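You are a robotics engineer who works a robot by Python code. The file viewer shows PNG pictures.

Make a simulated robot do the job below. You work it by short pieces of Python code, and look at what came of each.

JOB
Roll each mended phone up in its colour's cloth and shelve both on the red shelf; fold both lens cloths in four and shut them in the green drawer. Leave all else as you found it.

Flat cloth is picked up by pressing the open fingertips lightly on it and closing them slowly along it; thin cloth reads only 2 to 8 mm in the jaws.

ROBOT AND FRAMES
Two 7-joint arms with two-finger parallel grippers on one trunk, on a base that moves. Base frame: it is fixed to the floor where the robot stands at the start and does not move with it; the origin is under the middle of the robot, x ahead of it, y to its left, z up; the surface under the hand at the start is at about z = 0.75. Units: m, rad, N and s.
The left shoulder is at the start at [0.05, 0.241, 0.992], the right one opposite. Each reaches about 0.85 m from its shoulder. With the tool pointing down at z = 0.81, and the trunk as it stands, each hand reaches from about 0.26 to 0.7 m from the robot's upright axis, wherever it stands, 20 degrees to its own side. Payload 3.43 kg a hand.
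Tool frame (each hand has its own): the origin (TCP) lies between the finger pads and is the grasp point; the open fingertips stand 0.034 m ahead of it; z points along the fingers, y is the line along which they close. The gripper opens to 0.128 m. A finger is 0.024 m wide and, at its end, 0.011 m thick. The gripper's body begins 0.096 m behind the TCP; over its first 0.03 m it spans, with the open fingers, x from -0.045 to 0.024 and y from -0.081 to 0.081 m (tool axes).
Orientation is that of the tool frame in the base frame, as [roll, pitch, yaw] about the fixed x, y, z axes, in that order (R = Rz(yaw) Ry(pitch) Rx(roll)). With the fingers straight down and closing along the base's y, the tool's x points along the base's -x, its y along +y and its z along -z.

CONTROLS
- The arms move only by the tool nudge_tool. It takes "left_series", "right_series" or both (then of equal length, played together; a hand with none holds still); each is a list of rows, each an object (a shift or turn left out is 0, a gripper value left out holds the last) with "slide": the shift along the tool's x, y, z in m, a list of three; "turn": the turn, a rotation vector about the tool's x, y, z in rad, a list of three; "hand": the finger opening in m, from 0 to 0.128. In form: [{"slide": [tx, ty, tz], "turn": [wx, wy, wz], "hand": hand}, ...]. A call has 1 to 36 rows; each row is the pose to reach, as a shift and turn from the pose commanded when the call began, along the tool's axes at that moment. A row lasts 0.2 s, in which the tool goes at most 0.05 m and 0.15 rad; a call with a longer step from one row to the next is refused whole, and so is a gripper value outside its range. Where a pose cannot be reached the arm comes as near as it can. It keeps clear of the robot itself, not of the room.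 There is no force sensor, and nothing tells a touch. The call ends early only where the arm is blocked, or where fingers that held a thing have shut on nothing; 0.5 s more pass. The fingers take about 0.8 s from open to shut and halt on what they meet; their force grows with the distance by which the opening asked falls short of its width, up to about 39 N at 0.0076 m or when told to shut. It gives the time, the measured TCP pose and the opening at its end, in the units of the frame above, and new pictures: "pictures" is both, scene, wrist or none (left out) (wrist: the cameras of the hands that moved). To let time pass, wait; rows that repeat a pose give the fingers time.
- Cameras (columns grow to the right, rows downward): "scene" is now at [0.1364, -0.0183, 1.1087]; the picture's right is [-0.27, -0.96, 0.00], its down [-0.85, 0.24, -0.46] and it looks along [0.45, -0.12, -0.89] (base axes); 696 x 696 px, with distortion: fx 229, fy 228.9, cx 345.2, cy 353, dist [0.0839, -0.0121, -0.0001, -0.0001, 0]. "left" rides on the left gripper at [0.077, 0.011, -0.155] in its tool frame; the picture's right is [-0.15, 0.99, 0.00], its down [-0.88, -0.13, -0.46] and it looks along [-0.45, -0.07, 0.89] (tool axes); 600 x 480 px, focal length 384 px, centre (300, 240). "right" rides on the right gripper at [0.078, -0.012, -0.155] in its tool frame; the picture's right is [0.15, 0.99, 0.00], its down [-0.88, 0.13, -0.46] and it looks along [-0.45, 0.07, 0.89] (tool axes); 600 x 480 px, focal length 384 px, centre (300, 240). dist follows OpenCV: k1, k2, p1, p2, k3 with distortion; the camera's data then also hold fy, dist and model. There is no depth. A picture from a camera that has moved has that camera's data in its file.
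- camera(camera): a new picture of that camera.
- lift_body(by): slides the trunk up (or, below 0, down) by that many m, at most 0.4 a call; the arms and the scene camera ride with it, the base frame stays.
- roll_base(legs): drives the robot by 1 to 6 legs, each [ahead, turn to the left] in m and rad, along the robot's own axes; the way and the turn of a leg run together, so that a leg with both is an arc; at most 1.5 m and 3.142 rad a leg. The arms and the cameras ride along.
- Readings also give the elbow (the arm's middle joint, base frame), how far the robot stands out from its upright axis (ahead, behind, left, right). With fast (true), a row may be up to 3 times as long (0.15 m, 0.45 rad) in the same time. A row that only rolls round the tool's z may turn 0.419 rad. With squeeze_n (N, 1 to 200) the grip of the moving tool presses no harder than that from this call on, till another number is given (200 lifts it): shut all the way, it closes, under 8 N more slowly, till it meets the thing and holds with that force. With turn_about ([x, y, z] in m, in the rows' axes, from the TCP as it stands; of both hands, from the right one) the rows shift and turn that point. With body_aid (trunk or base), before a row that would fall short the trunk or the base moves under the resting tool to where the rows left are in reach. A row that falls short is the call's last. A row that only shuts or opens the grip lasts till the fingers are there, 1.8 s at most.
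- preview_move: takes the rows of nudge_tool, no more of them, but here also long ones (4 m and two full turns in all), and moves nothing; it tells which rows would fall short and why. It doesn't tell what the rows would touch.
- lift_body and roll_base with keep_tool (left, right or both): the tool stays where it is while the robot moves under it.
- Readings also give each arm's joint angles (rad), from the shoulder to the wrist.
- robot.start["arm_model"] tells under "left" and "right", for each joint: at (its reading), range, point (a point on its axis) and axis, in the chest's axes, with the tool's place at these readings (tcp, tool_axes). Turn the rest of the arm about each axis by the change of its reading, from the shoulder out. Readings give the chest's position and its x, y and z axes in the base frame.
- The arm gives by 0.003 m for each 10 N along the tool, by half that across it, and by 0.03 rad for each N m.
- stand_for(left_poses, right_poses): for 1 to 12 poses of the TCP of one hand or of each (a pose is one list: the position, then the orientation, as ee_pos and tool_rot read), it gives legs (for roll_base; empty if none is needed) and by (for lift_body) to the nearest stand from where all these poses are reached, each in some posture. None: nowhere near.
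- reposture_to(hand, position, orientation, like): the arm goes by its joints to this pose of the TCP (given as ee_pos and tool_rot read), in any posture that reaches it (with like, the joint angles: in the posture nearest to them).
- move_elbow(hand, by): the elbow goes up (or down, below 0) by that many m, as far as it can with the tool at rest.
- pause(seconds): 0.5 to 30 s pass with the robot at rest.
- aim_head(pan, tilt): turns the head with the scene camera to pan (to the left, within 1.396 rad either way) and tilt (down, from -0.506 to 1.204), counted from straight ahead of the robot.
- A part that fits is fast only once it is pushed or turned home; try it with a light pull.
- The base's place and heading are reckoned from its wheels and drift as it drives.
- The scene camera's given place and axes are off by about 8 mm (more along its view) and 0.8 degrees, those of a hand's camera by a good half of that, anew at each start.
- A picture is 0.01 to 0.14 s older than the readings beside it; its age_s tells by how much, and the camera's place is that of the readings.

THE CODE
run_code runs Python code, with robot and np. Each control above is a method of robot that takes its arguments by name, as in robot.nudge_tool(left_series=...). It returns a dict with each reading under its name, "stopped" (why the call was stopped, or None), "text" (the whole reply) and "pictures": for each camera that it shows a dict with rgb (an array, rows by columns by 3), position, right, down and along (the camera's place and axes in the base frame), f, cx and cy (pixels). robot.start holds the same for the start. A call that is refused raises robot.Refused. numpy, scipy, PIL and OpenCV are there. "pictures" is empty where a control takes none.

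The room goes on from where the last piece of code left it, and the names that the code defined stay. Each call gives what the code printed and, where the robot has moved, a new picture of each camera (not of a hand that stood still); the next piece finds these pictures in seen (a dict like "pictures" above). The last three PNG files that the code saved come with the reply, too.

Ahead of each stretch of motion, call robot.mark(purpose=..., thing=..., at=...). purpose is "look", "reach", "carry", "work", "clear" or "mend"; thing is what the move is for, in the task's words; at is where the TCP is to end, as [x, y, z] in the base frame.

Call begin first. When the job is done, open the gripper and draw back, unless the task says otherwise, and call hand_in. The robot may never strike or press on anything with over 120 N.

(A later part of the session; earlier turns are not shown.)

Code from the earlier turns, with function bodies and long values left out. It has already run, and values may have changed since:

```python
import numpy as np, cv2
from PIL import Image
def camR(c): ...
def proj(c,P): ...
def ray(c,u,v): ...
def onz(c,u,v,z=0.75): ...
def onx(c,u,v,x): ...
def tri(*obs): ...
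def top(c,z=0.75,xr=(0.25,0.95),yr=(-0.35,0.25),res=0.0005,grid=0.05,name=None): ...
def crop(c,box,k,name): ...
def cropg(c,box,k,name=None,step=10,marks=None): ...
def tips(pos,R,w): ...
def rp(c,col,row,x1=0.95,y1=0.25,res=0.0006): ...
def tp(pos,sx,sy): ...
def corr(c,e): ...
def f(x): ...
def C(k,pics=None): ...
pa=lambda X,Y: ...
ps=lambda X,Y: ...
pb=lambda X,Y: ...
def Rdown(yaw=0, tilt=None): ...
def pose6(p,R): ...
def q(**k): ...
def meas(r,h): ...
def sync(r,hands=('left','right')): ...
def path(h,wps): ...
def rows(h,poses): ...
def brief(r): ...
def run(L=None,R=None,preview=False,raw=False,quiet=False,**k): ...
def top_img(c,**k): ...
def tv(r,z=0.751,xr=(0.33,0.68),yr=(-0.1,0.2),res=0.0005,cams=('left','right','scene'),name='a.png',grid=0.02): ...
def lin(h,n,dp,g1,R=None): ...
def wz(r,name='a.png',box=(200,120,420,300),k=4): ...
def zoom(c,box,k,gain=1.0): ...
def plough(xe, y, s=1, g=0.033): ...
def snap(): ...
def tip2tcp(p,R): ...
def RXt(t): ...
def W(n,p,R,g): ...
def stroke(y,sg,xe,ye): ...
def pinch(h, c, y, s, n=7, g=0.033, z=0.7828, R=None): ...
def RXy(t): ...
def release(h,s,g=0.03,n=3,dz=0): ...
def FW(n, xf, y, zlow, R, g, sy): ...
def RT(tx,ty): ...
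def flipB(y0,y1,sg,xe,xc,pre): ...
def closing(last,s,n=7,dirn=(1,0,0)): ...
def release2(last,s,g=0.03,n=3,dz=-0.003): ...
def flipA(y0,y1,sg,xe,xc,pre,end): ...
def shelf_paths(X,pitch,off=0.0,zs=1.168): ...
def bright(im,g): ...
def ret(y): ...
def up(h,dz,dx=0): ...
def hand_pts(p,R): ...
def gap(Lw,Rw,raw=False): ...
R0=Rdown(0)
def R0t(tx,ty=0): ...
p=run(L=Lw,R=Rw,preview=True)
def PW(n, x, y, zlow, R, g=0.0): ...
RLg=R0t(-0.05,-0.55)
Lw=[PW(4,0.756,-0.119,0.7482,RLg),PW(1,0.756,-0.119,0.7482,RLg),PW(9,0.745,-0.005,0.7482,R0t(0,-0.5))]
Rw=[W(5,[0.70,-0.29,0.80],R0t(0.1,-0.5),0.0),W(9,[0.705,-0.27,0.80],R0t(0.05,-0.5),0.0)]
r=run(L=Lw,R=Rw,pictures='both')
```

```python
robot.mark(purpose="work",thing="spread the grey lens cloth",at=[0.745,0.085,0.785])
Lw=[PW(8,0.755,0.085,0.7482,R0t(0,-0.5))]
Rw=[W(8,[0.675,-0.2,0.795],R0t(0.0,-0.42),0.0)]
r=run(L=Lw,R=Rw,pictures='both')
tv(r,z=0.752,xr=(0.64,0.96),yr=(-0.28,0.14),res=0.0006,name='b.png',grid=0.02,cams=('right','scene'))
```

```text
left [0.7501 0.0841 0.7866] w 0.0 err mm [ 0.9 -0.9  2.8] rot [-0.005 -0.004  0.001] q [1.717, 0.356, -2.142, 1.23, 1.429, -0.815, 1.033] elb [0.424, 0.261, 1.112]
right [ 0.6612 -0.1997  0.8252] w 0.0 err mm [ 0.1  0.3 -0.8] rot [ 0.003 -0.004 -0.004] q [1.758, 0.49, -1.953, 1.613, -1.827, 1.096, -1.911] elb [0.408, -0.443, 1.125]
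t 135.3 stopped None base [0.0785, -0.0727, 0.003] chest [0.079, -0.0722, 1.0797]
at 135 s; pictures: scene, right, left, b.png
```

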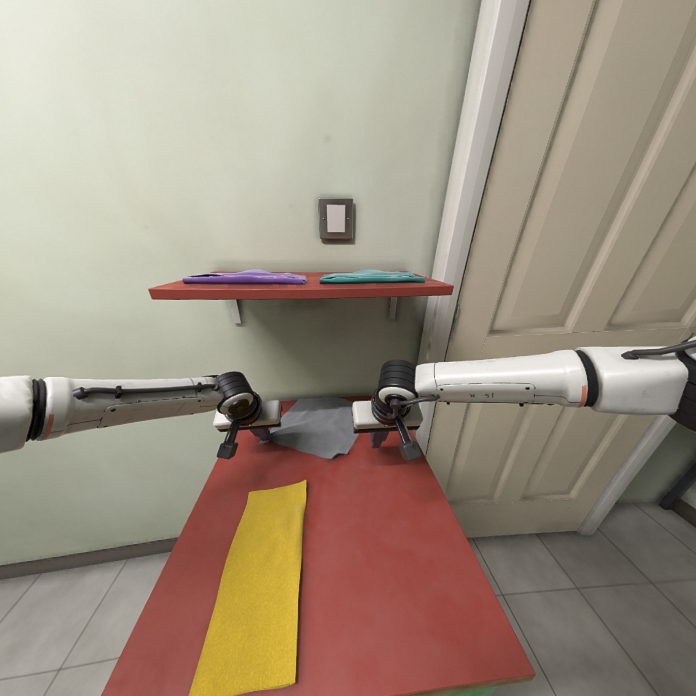

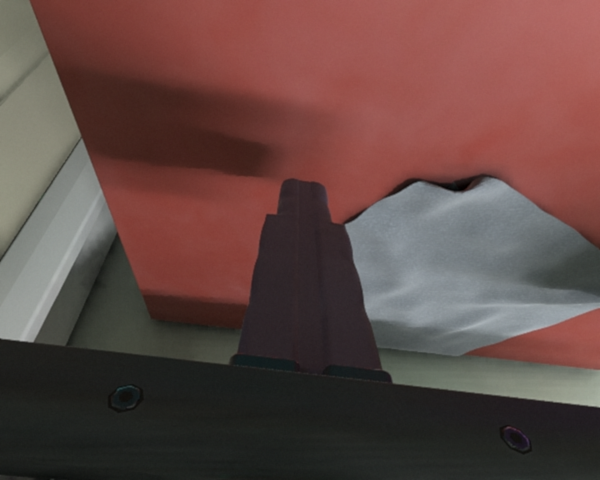

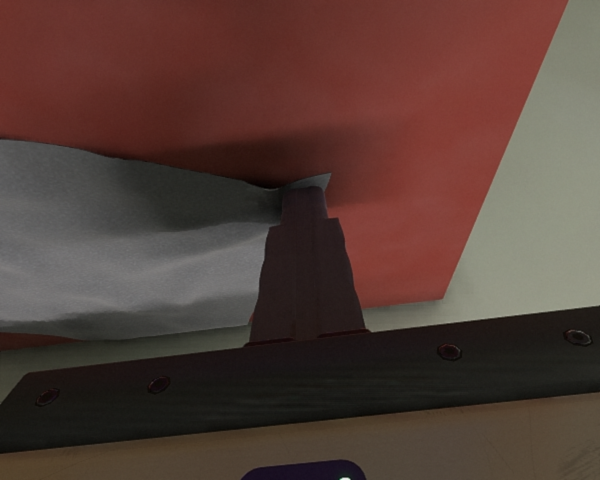

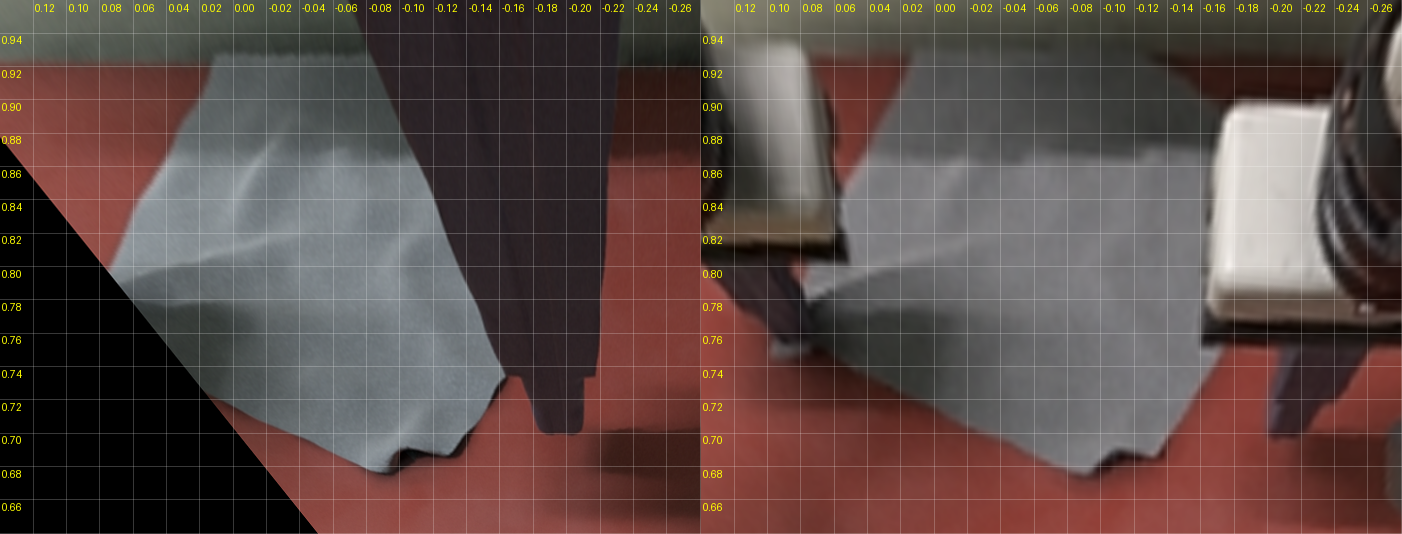

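```python
RRg=R0t(0.0,-0.42)
Rw=[PW(4,0.705,-0.125,0.775,RRg),PW(4,0.715,-0.112,0.7482,RRg)]
Lw=[(8,None,None,None)]
print(gap(Lw,Rw))
r=run(R=Rw,pictures='both')
Image.fromarray(zoom(r['pictures']['right'],(200,80,420,260),6,1.7)).save('a.png')
robot.mark(purpose="work",thing="spread the grey lens cloth",at=[0.405,-0.074,0.783])
Lw=[PW(5,0.725,0.005,0.748,R0t(0,-0.47)),PW(5,0.675,-0.075,0.748,R0t(0,-0.42)),PW(4,0.59,-0.082,0.748,R0t(0,-0.32)),PW(9,0.40,-0.074,0.748,R0t(0,-0.03))]
d0=np.hypot(0.04,0.197)
def rightof(x,y,dx): return x+dx,y-np.sqrt((d0+0.002)**2-dx**2)
Rw=[PW(5,*rightof(0.725,0.005,-0.005),0.748,R0t(0,-0.42)),PW(5,*rightof(0.675,-0.075,0.025),0.748,R0t(0,-0.42)),PW(4,*rightof(0.59,-0.082,0.032),0.748,R0t(0,-0.32)),PW(9,*rightof(0.40,-0.074,0.032),0.748,R0t(0,-0.03))]
print(gap(Lw,Rw)); p=run(L=Lw,R=Rw,preview=True)
```

```text
[0.098 0.075 0.06  0.051 0.046 0.041 0.038 0.038]
left [0.7499 0.0843 0.7866] w 0.0 err mm [ 0.7 -0.7  2.8] rot [-0.005 -0.004  0.001] q [1.717, 0.354, -2.143, 1.229, 1.429, -0.815, 1.033] elb [0.424, 0.261, 1.112]
right [ 0.7126 -0.1119  0.7864] w 0.0 err mm [0.5 0.1 2.3] rot [ 0.001 -0.004  0.004] q [1.609, 0.148, -1.918, 1.159, -1.791, 1.061, -2.009] elb [0.439, -0.34, 1.085]
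t 137.1 stopped None base [0.0785, -0.0727, 0.003] chest [0.0786, -0.0721, 1.0798]
[0.041 0.04  0.04  0.04  0.041 0.042 0.042 0.043 0.043 0.042 0.041 0.041 0.04  0.04  0.04  0.039 0.039 0.039 0.039 0.039 0.038 0.038 0.039]
left 23 max step 0.0226 0.032
right 23 max step 0.0223 0.032
every row is in reach
at 137 s; pictures: scene, right, a.png
```

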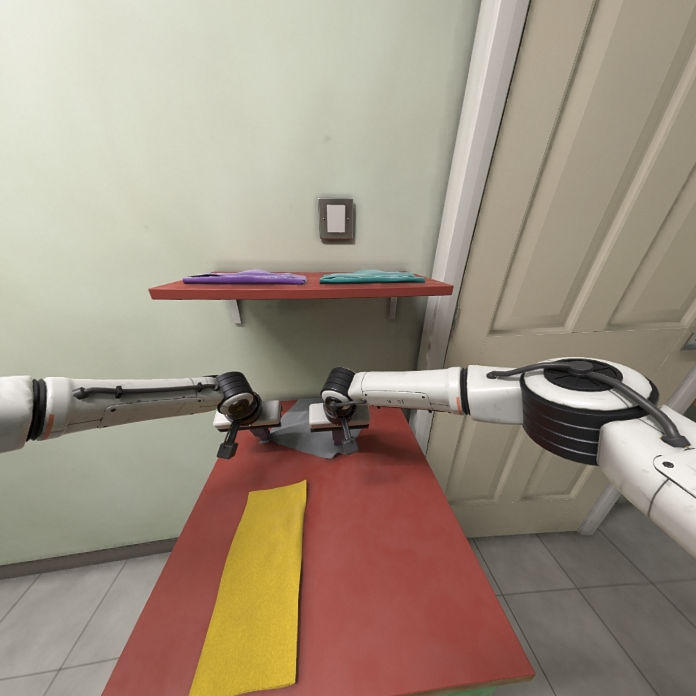

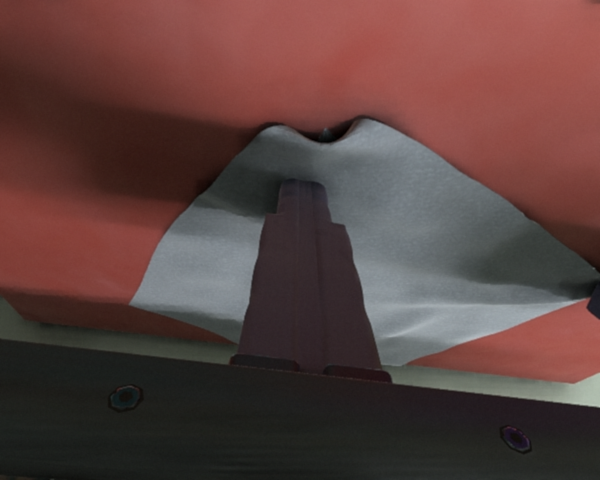

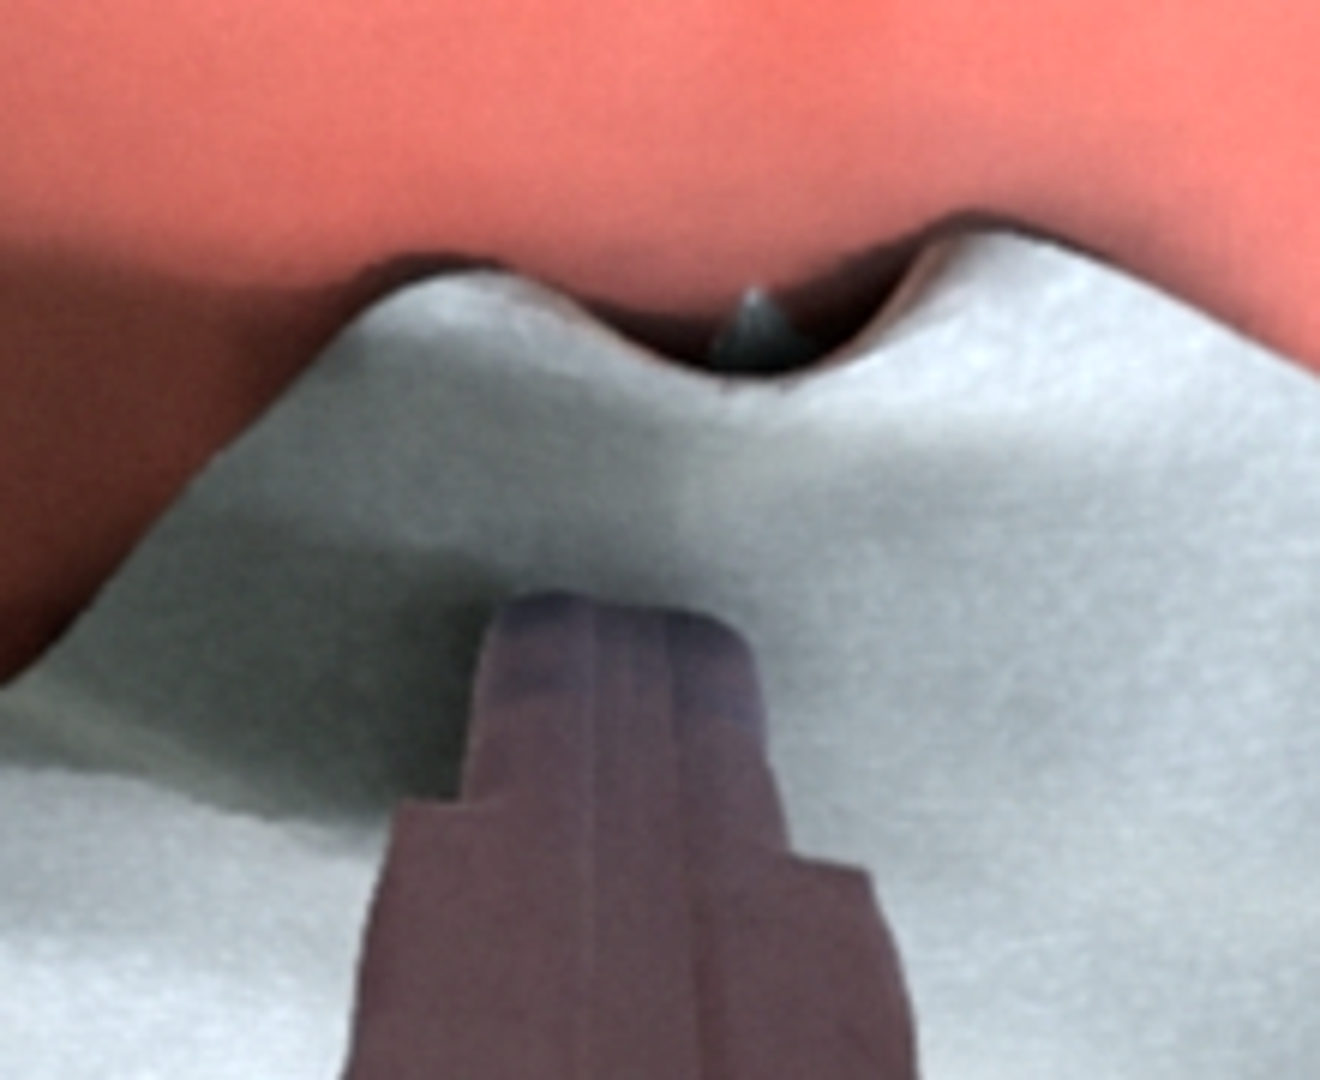

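```python
r=run(L=Lw,R=Rw,pictures='both')
tv(r,z=0.752,xr=(0.34,0.70),yr=(-0.35,0.0),res=0.0006,name='b.png',grid=0.02)
Image.fromarray(zoom(r['pictures']['right'],(180,60,420,260),5,1.5)).save('a.png')
```

```text
left [ 0.4127 -0.075   0.7855] w 0.0 err mm [ 1.7 -1.   3.2] rot [-0.002 -0.005  0.002] q [1.826, 0.141, -2.002, 1.962, 1.634, -1.121, 1.759] elb [0.431, 0.195, 1.151]
right [ 0.4455 -0.2742  0.7852] w 0.0 err mm [2.5 0.3 2.9] rot [ 0.006 -0.012  0.004] q [1.787, 0.888, -2.04, 2.192, -1.674, 1.232, -1.85] elb [0.336, -0.542, 1.117]
t 142.2 stopped None base [0.0785, -0.0727, 0.003] chest [0.079, -0.0718, 1.0809]
at 142 s; pictures: scene, right, left, b.png, a.png
```

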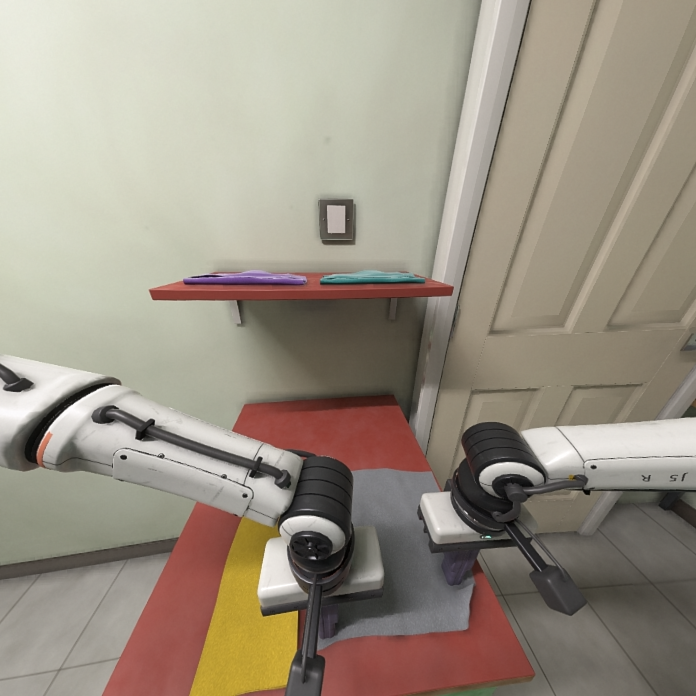

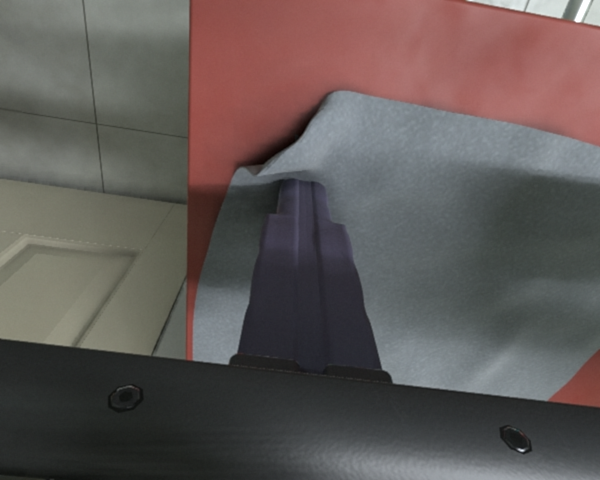

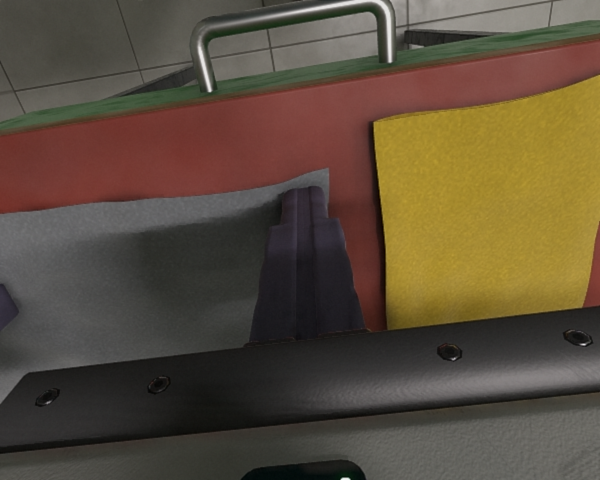

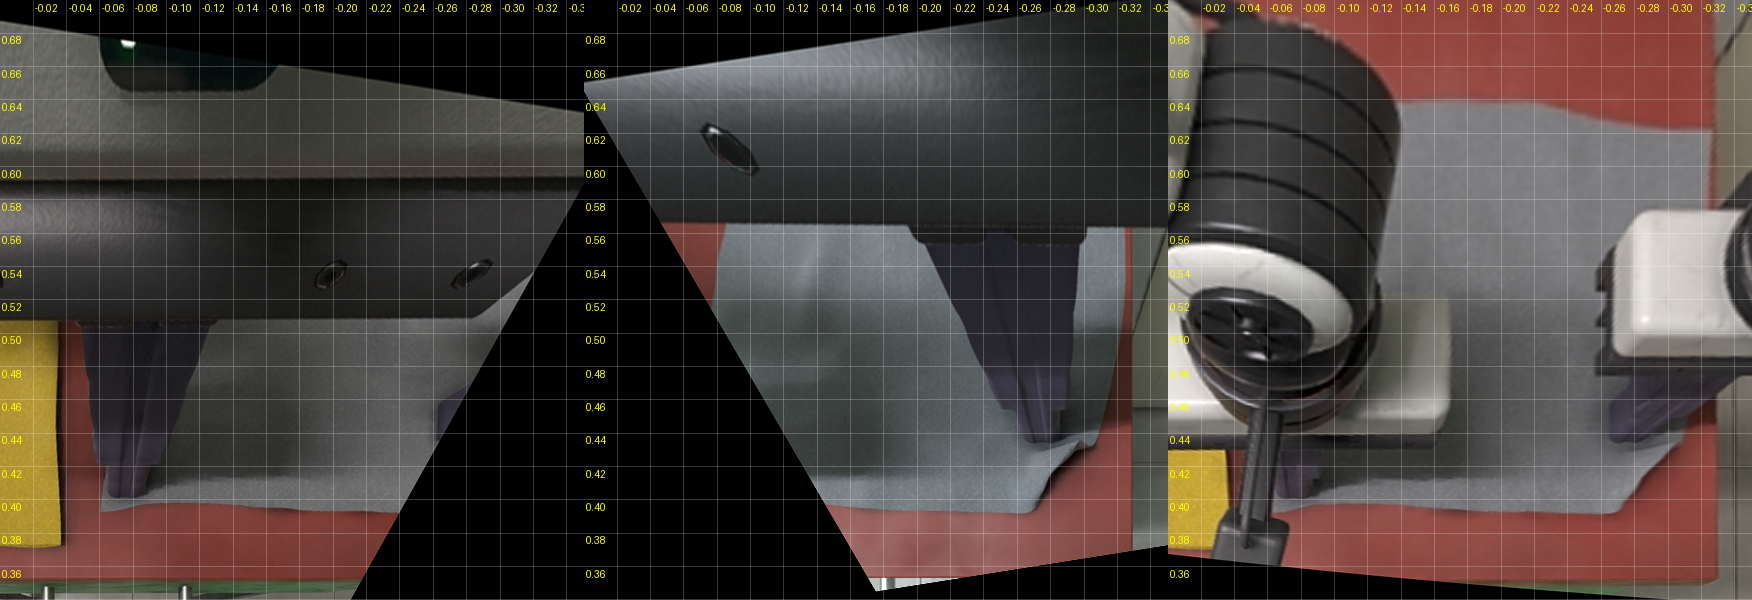

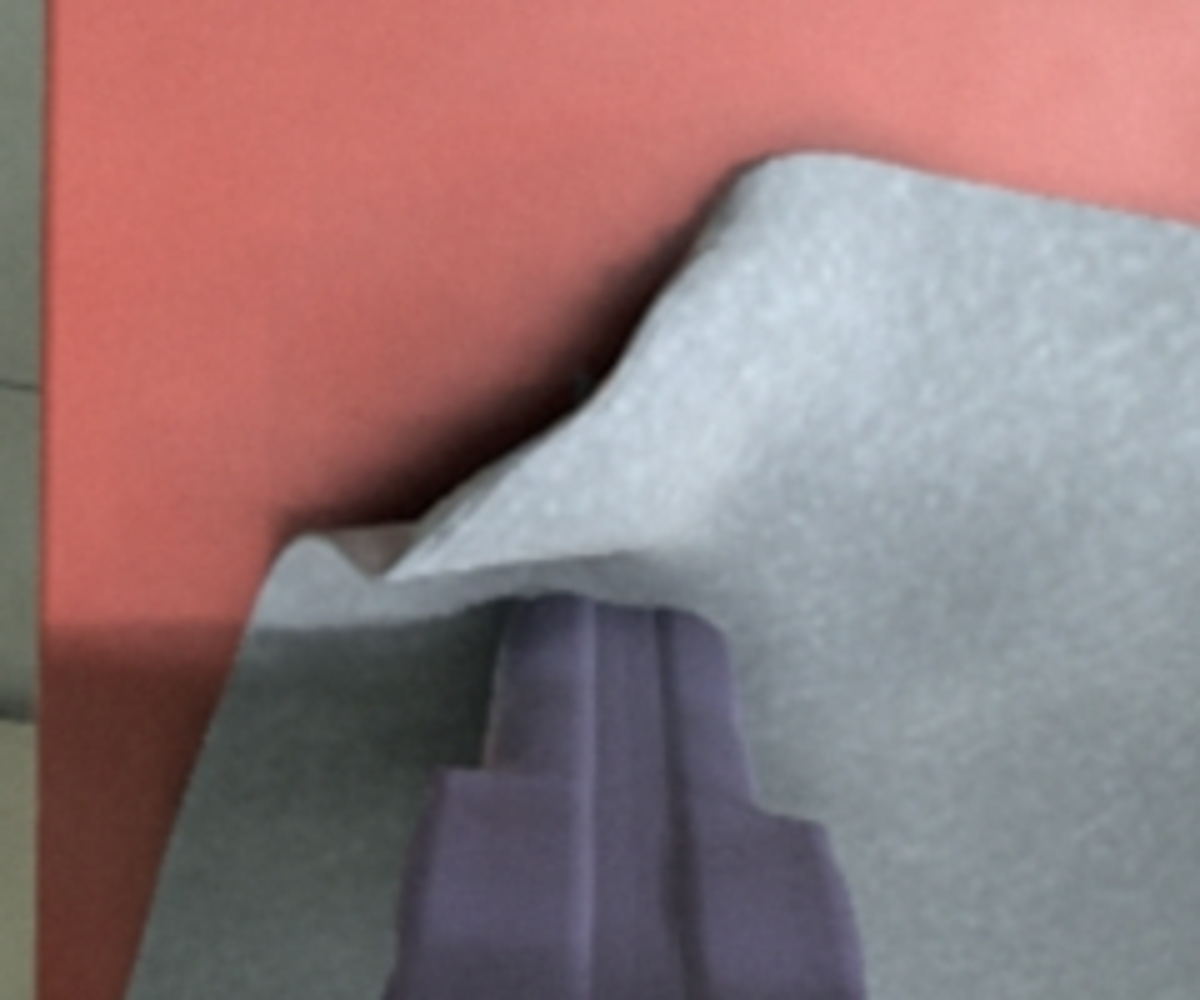

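```python
robot.mark(purpose="reach",thing="middle line of the grey lens cloth",at=[0.41,-0.183,0.812])
Lw=[(2,[0.412,-0.076,0.805],R0,0.008),(4,[0.408,-0.09,0.815],R0,0.036),(5,[0.41,-0.183,0.812],R0,0.036)]
Rw=[(2,[0.449,-0.274,0.807],R0,0.008),(5,[0.60,-0.265,0.82],R0,0.036),(4,[0.626,-0.203,0.812],R0,0.036)]
print(gap(Lw,Rw))
p=run(L=Lw,R=Rw,preview=True)
if 'every row is in reach' in p['text'] and gap(Lw,Rw).min()>0.02:
    r=run(L=Lw,R=Rw,pictures='both')
    tv(r,z=0.751,xr=(0.34,0.70),yr=(-0.35,0.0),res=0.0006,name='b.png',grid=0.02)
    Image.fromarray(zoom(r['pictures']['left'],(40,120,240,280),6,1.7)).save('a.png')
```

```text
[0.038 0.036 0.036 0.037 0.068 0.071 0.071 0.064 0.063 0.069 0.067]
left 11 max step 0.0261 0.015
right 11 max step 0.0411 0.015
every row is in reach
left [ 0.4096 -0.183   0.8107] w 0.0359 err mm [-0.4  0.  -1.3] rot [ 0.002 -0.002  0.   ] q [1.806, -0.162, -1.878, 1.611, 1.801, -1.227, 1.698] elb [0.425, 0.1, 1.144]
right [ 0.6263 -0.203   0.8107] w 0.0361 err mm [ 0.3  0.  -1.3] rot [ 0.002 -0.002  0.004] q [1.698, 0.394, -1.89, 1.302, -1.381, 1.342, -2.278] elb [0.422, -0.414, 1.111]
t 145.0 stopped None base [0.0784, -0.0727, 0.003] chest [0.0795, -0.072, 1.0794]
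at 145 s; pictures: scene, right, left, b.png, a.png
```

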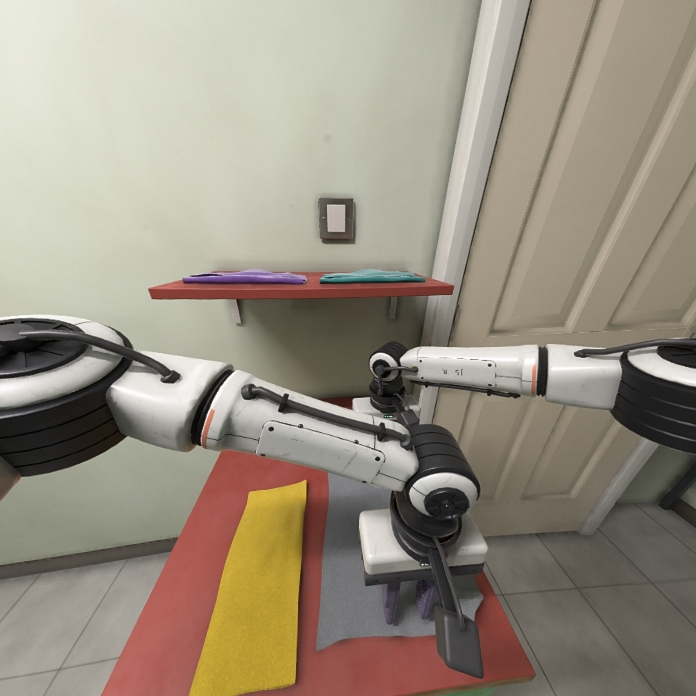

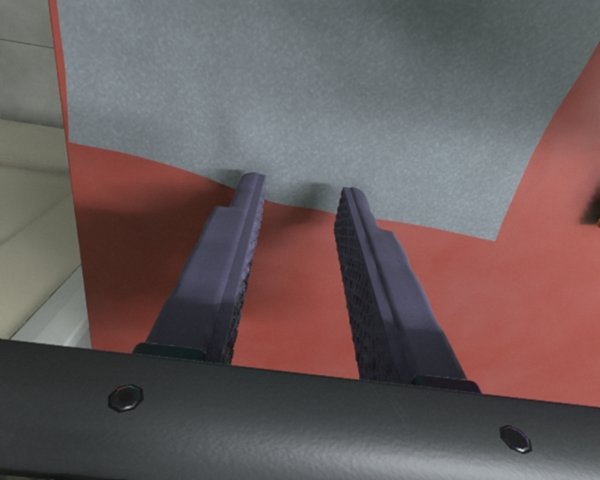

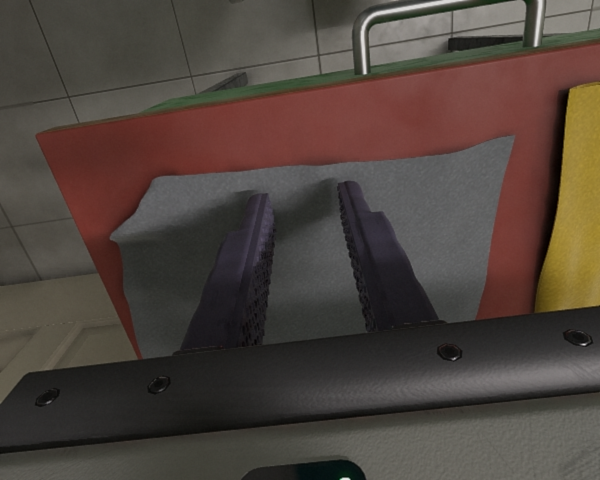

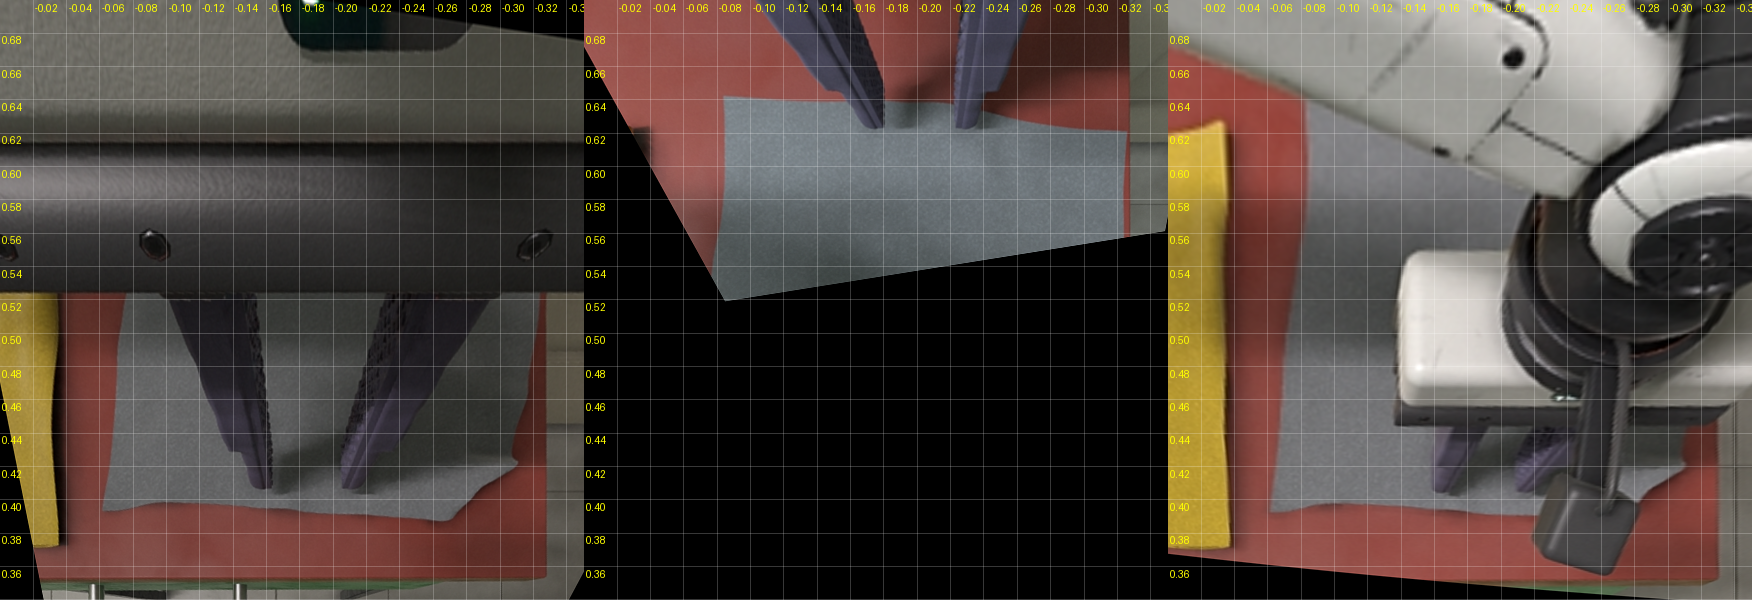

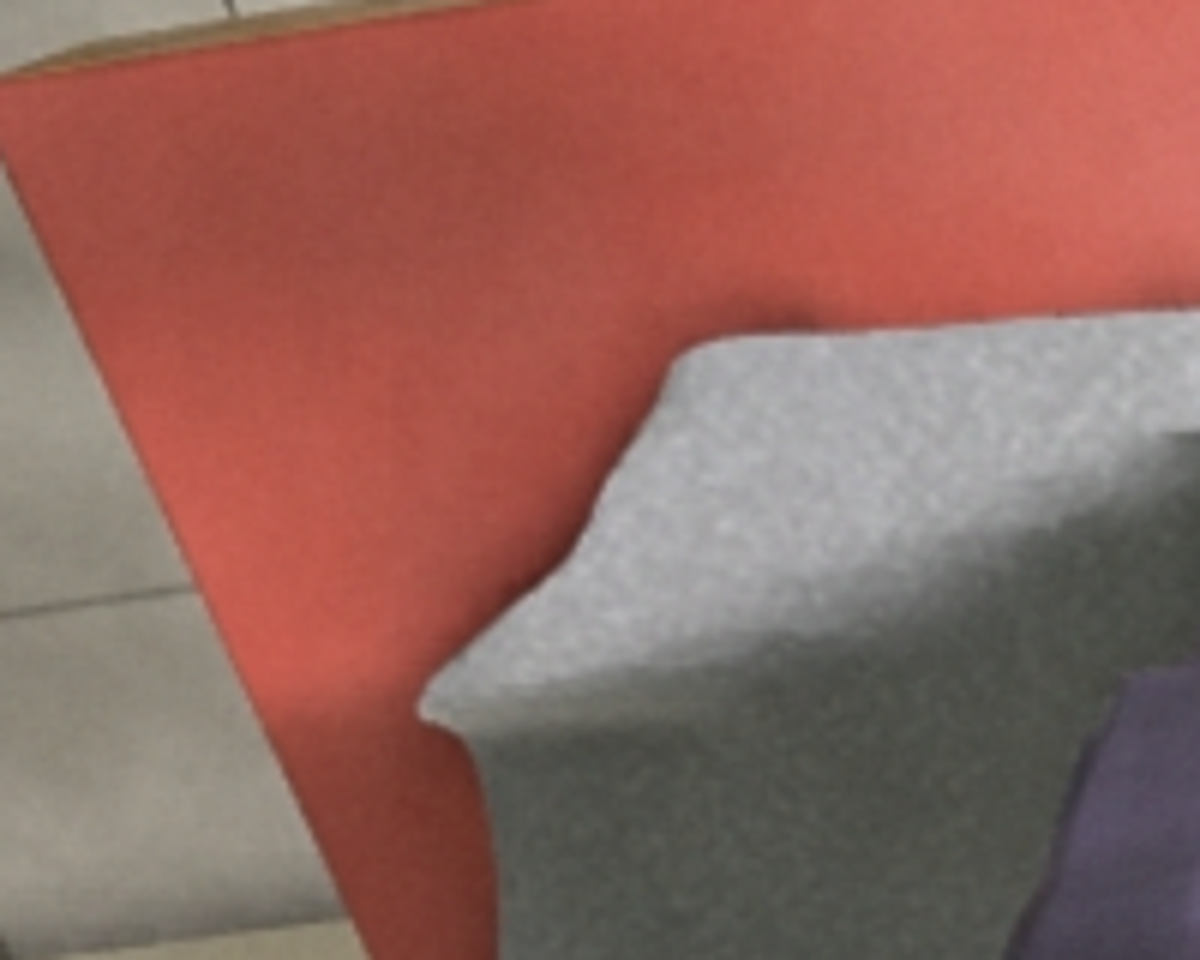

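```python
robot.mark(purpose="work",thing="fold the grey lens cloth in half",at=[0.388,-0.22,0.90])
Ry=Rdown(-0.09)
a_=path('left',[(4,[0.407,-0.184,0.7828],Ry,0.036)]);b_=path('right',[(4,[0.624,-0.204,0.7828],Ry,0.036)])
r=run(L=a_+closing(a_[-1],0),R=b_+closing(b_[-1],0),raw=True,pictures='both')
assert r['left_grip_width']>0.001 and r['right_grip_width']>0.001
up_R=[W(4,[0.613,-0.207,0.795],R0t(-0.06,-0.06),0.0),W(7,[0.608,-0.222,0.872],R0t(-0.15,-0.12),0.0)]
up_L=[W(4,[0.394,-0.193,0.795],R0t(-0.06),0.0),W(7,[0.388,-0.222,0.872],R0t(-0.15),0.0)]
lay=[(3,-0.2,0.848,-0.2),(3,-0.163,0.815,-0.26),(3,-0.123,0.782,-0.31),(4,-0.093,0.761,-0.35)]
lay_R=[W(n,[0.608,y,z],R0t(t,-0.12*(z-0.761)/0.107),0.0) for n,y,z,t in lay]
lay_L=[W(n,[0.388,y,z],R0t(t),0.0) for n,y,z,t in lay]
print(gap(up_L+lay_L,up_R+lay_R))
p=run(L=up_L+lay_L,R=up_R+lay_R,preview=True)
if 'every row is in reach' in p['text']:
    r=run(L=up_L,R=up_R,pictures='both')
    Image.fromarray(np.hstack([zoom(r['pictures']['left'],(220,80,380,260),6,1.7),zoom(r['pictures']['scene'],(340,516,500,696),6,1.5)])).save('a.png')
```

```text
left [ 0.4066 -0.1848  0.7852] w 0.0018 err mm [-0.4 -0.8  1.9] rot [-0.004 -0.002  0.001] q [1.752, -0.176, -1.915, 1.604, 1.749, -1.19, 1.625] elb [0.428, 0.096, 1.128]
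right [ 0.6252 -0.2036  0.7848] w 0.0018 err mm [1.2 0.4 1.5] rot [ 0.004  0.002 -0.001] q [1.667, 0.384, -1.93, 1.288, -1.386, 1.285, -2.187] elb [0.423, -0.412, 1.101]
t 149.9 stopped None base [0.0785, -0.0727, 0.003] chest [0.0787, -0.0718, 1.0799]
[0.069 0.065 0.061 0.057 0.056 0.055 0.055 0.054 0.052 0.05  0.049 0.05  0.052 0.054 0.057 0.06  0.063 0.065 0.068 0.07  0.071 0.072 0.073 0.074]
left 24 max step 0.0191 0.027
right 24 max step 0.0191 0.031
every row is in reach
left [ 0.3881 -0.2166  0.9045] w 0.0018 err mm [ 0.1  0.3 -1.1] rot [0.003 0.004 0.   ] q [1.911, -0.115, -1.674, 1.663, 1.88, -1.26, 1.738] elb [0.418, 0.114, 1.181]
right [ 0.6047 -0.2169  0.9043] w 0.0018 err mm [ 0.8  0.1 -1.1] rot [ 0.001  0.004 -0.002] q [1.937, 0.424, -1.92, 1.52, -1.403, 1.471, -2.115] elb [0.403, -0.423, 1.179]
t 152.7 stopped None base [0.0785, -0.0727, 0.003] chest [0.0794, -0.0719, 1.081]
at 153 s; pictures: scene, right, left, a.png
```

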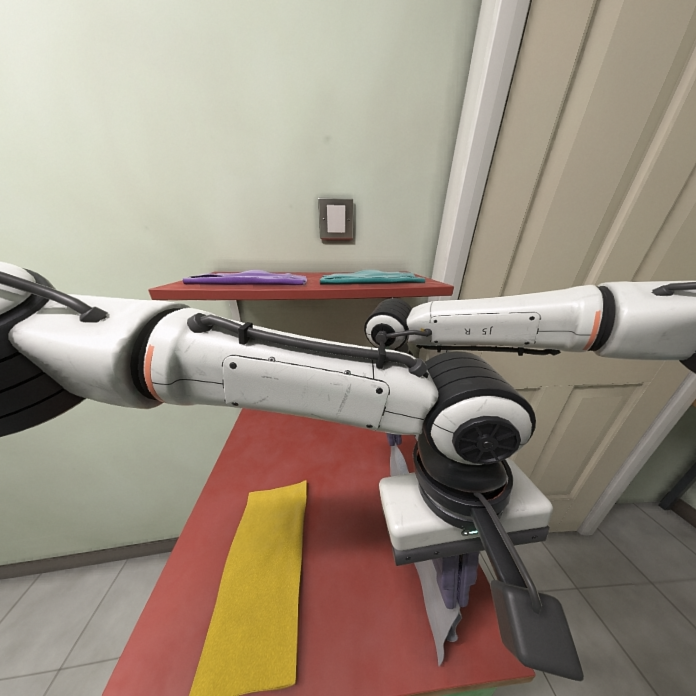

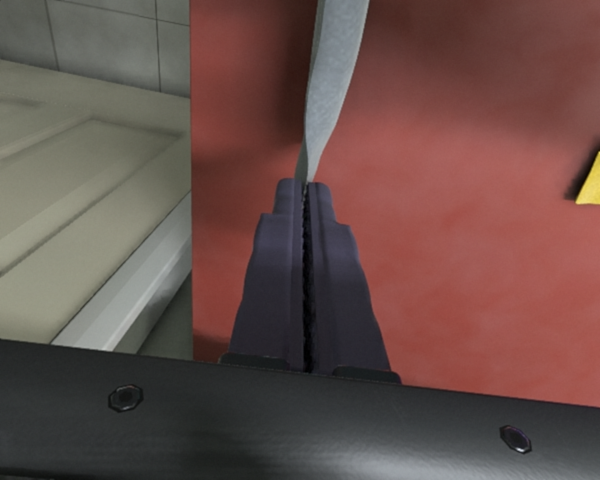

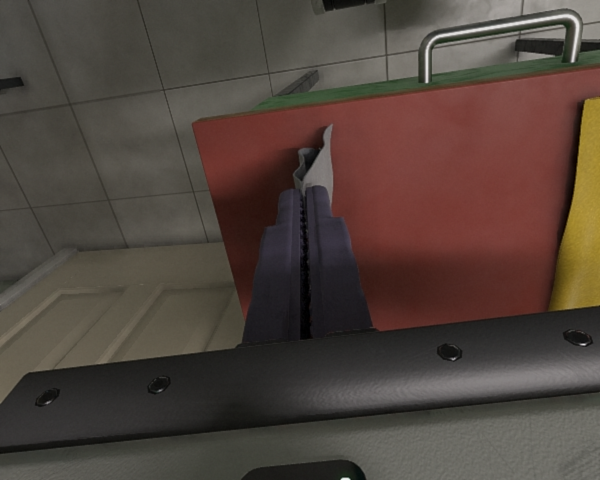

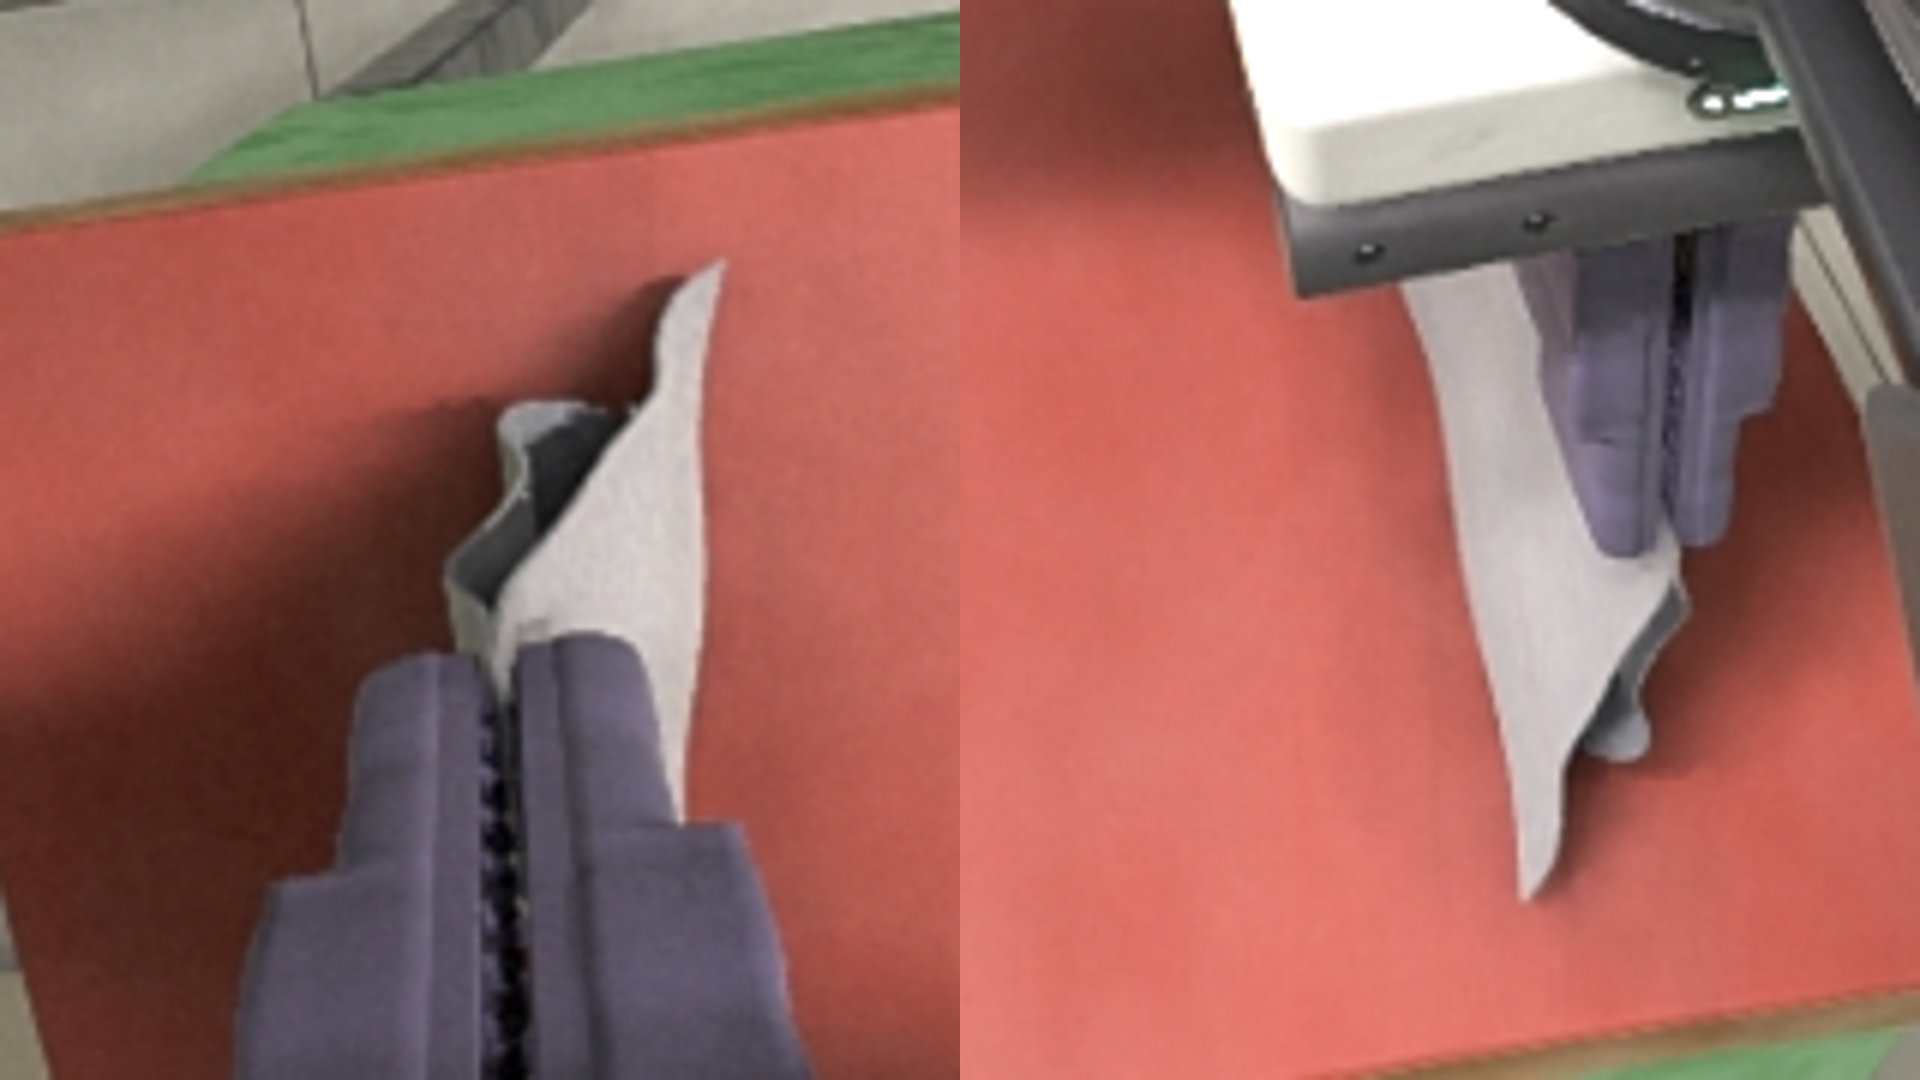

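```python
rel_L=[W(2,[0.388,-0.089,0.7655],R0t(-0.35),0.026),W(3,[0.39,-0.062,0.78],R0t(-0.28),0.03)]
rel_R=[W(2,[0.608,-0.089,0.7655],R0t(-0.35),0.026),W(3,[0.608,-0.062,0.78],R0t(-0.28),0.03)]
r=run(L=lay_L,R=lay_R,pictures='both')
tv(r,z=0.752,xr=(0.34,0.66),yr=(-0.28,0.0),res=0.0005,name='b.png',grid=0.02)
Image.fromarray(np.hstack([zoom(r['pictures']['left'],(90,150,250,290),6,1.7),zoom(r['pictures']['scene'],(370,606,476,696),9,1.5)[:810].repeat(1,0)[np.linspace(0,809,840).astype(int)]])).save('a.png')
```

```text
left [ 0.3883 -0.0813  0.7915] w 0.0018 err mm [ 0.3  0.  -1.4] rot [ 0.002  0.002 -0.004] q [1.74, 0.417, -1.976, 2.18, 1.433, -0.866, 1.778] elb [0.417, 0.278, 1.121]
right [ 0.6082 -0.0815  0.7915] w 0.0018 err mm [ 0.2 -0.2 -1.4] rot [-0.001 -0.002  0.001] q [1.627, -0.213, -1.998, 0.822, -1.417, 1.585, -2.142] elb [0.429, -0.23, 1.089]
t 157.6 stopped None base [0.0785, -0.0727, 0.003] chest [0.0795, -0.0721, 1.0801]
at 158 s; pictures: scene, right, left, b.png, a.png
```

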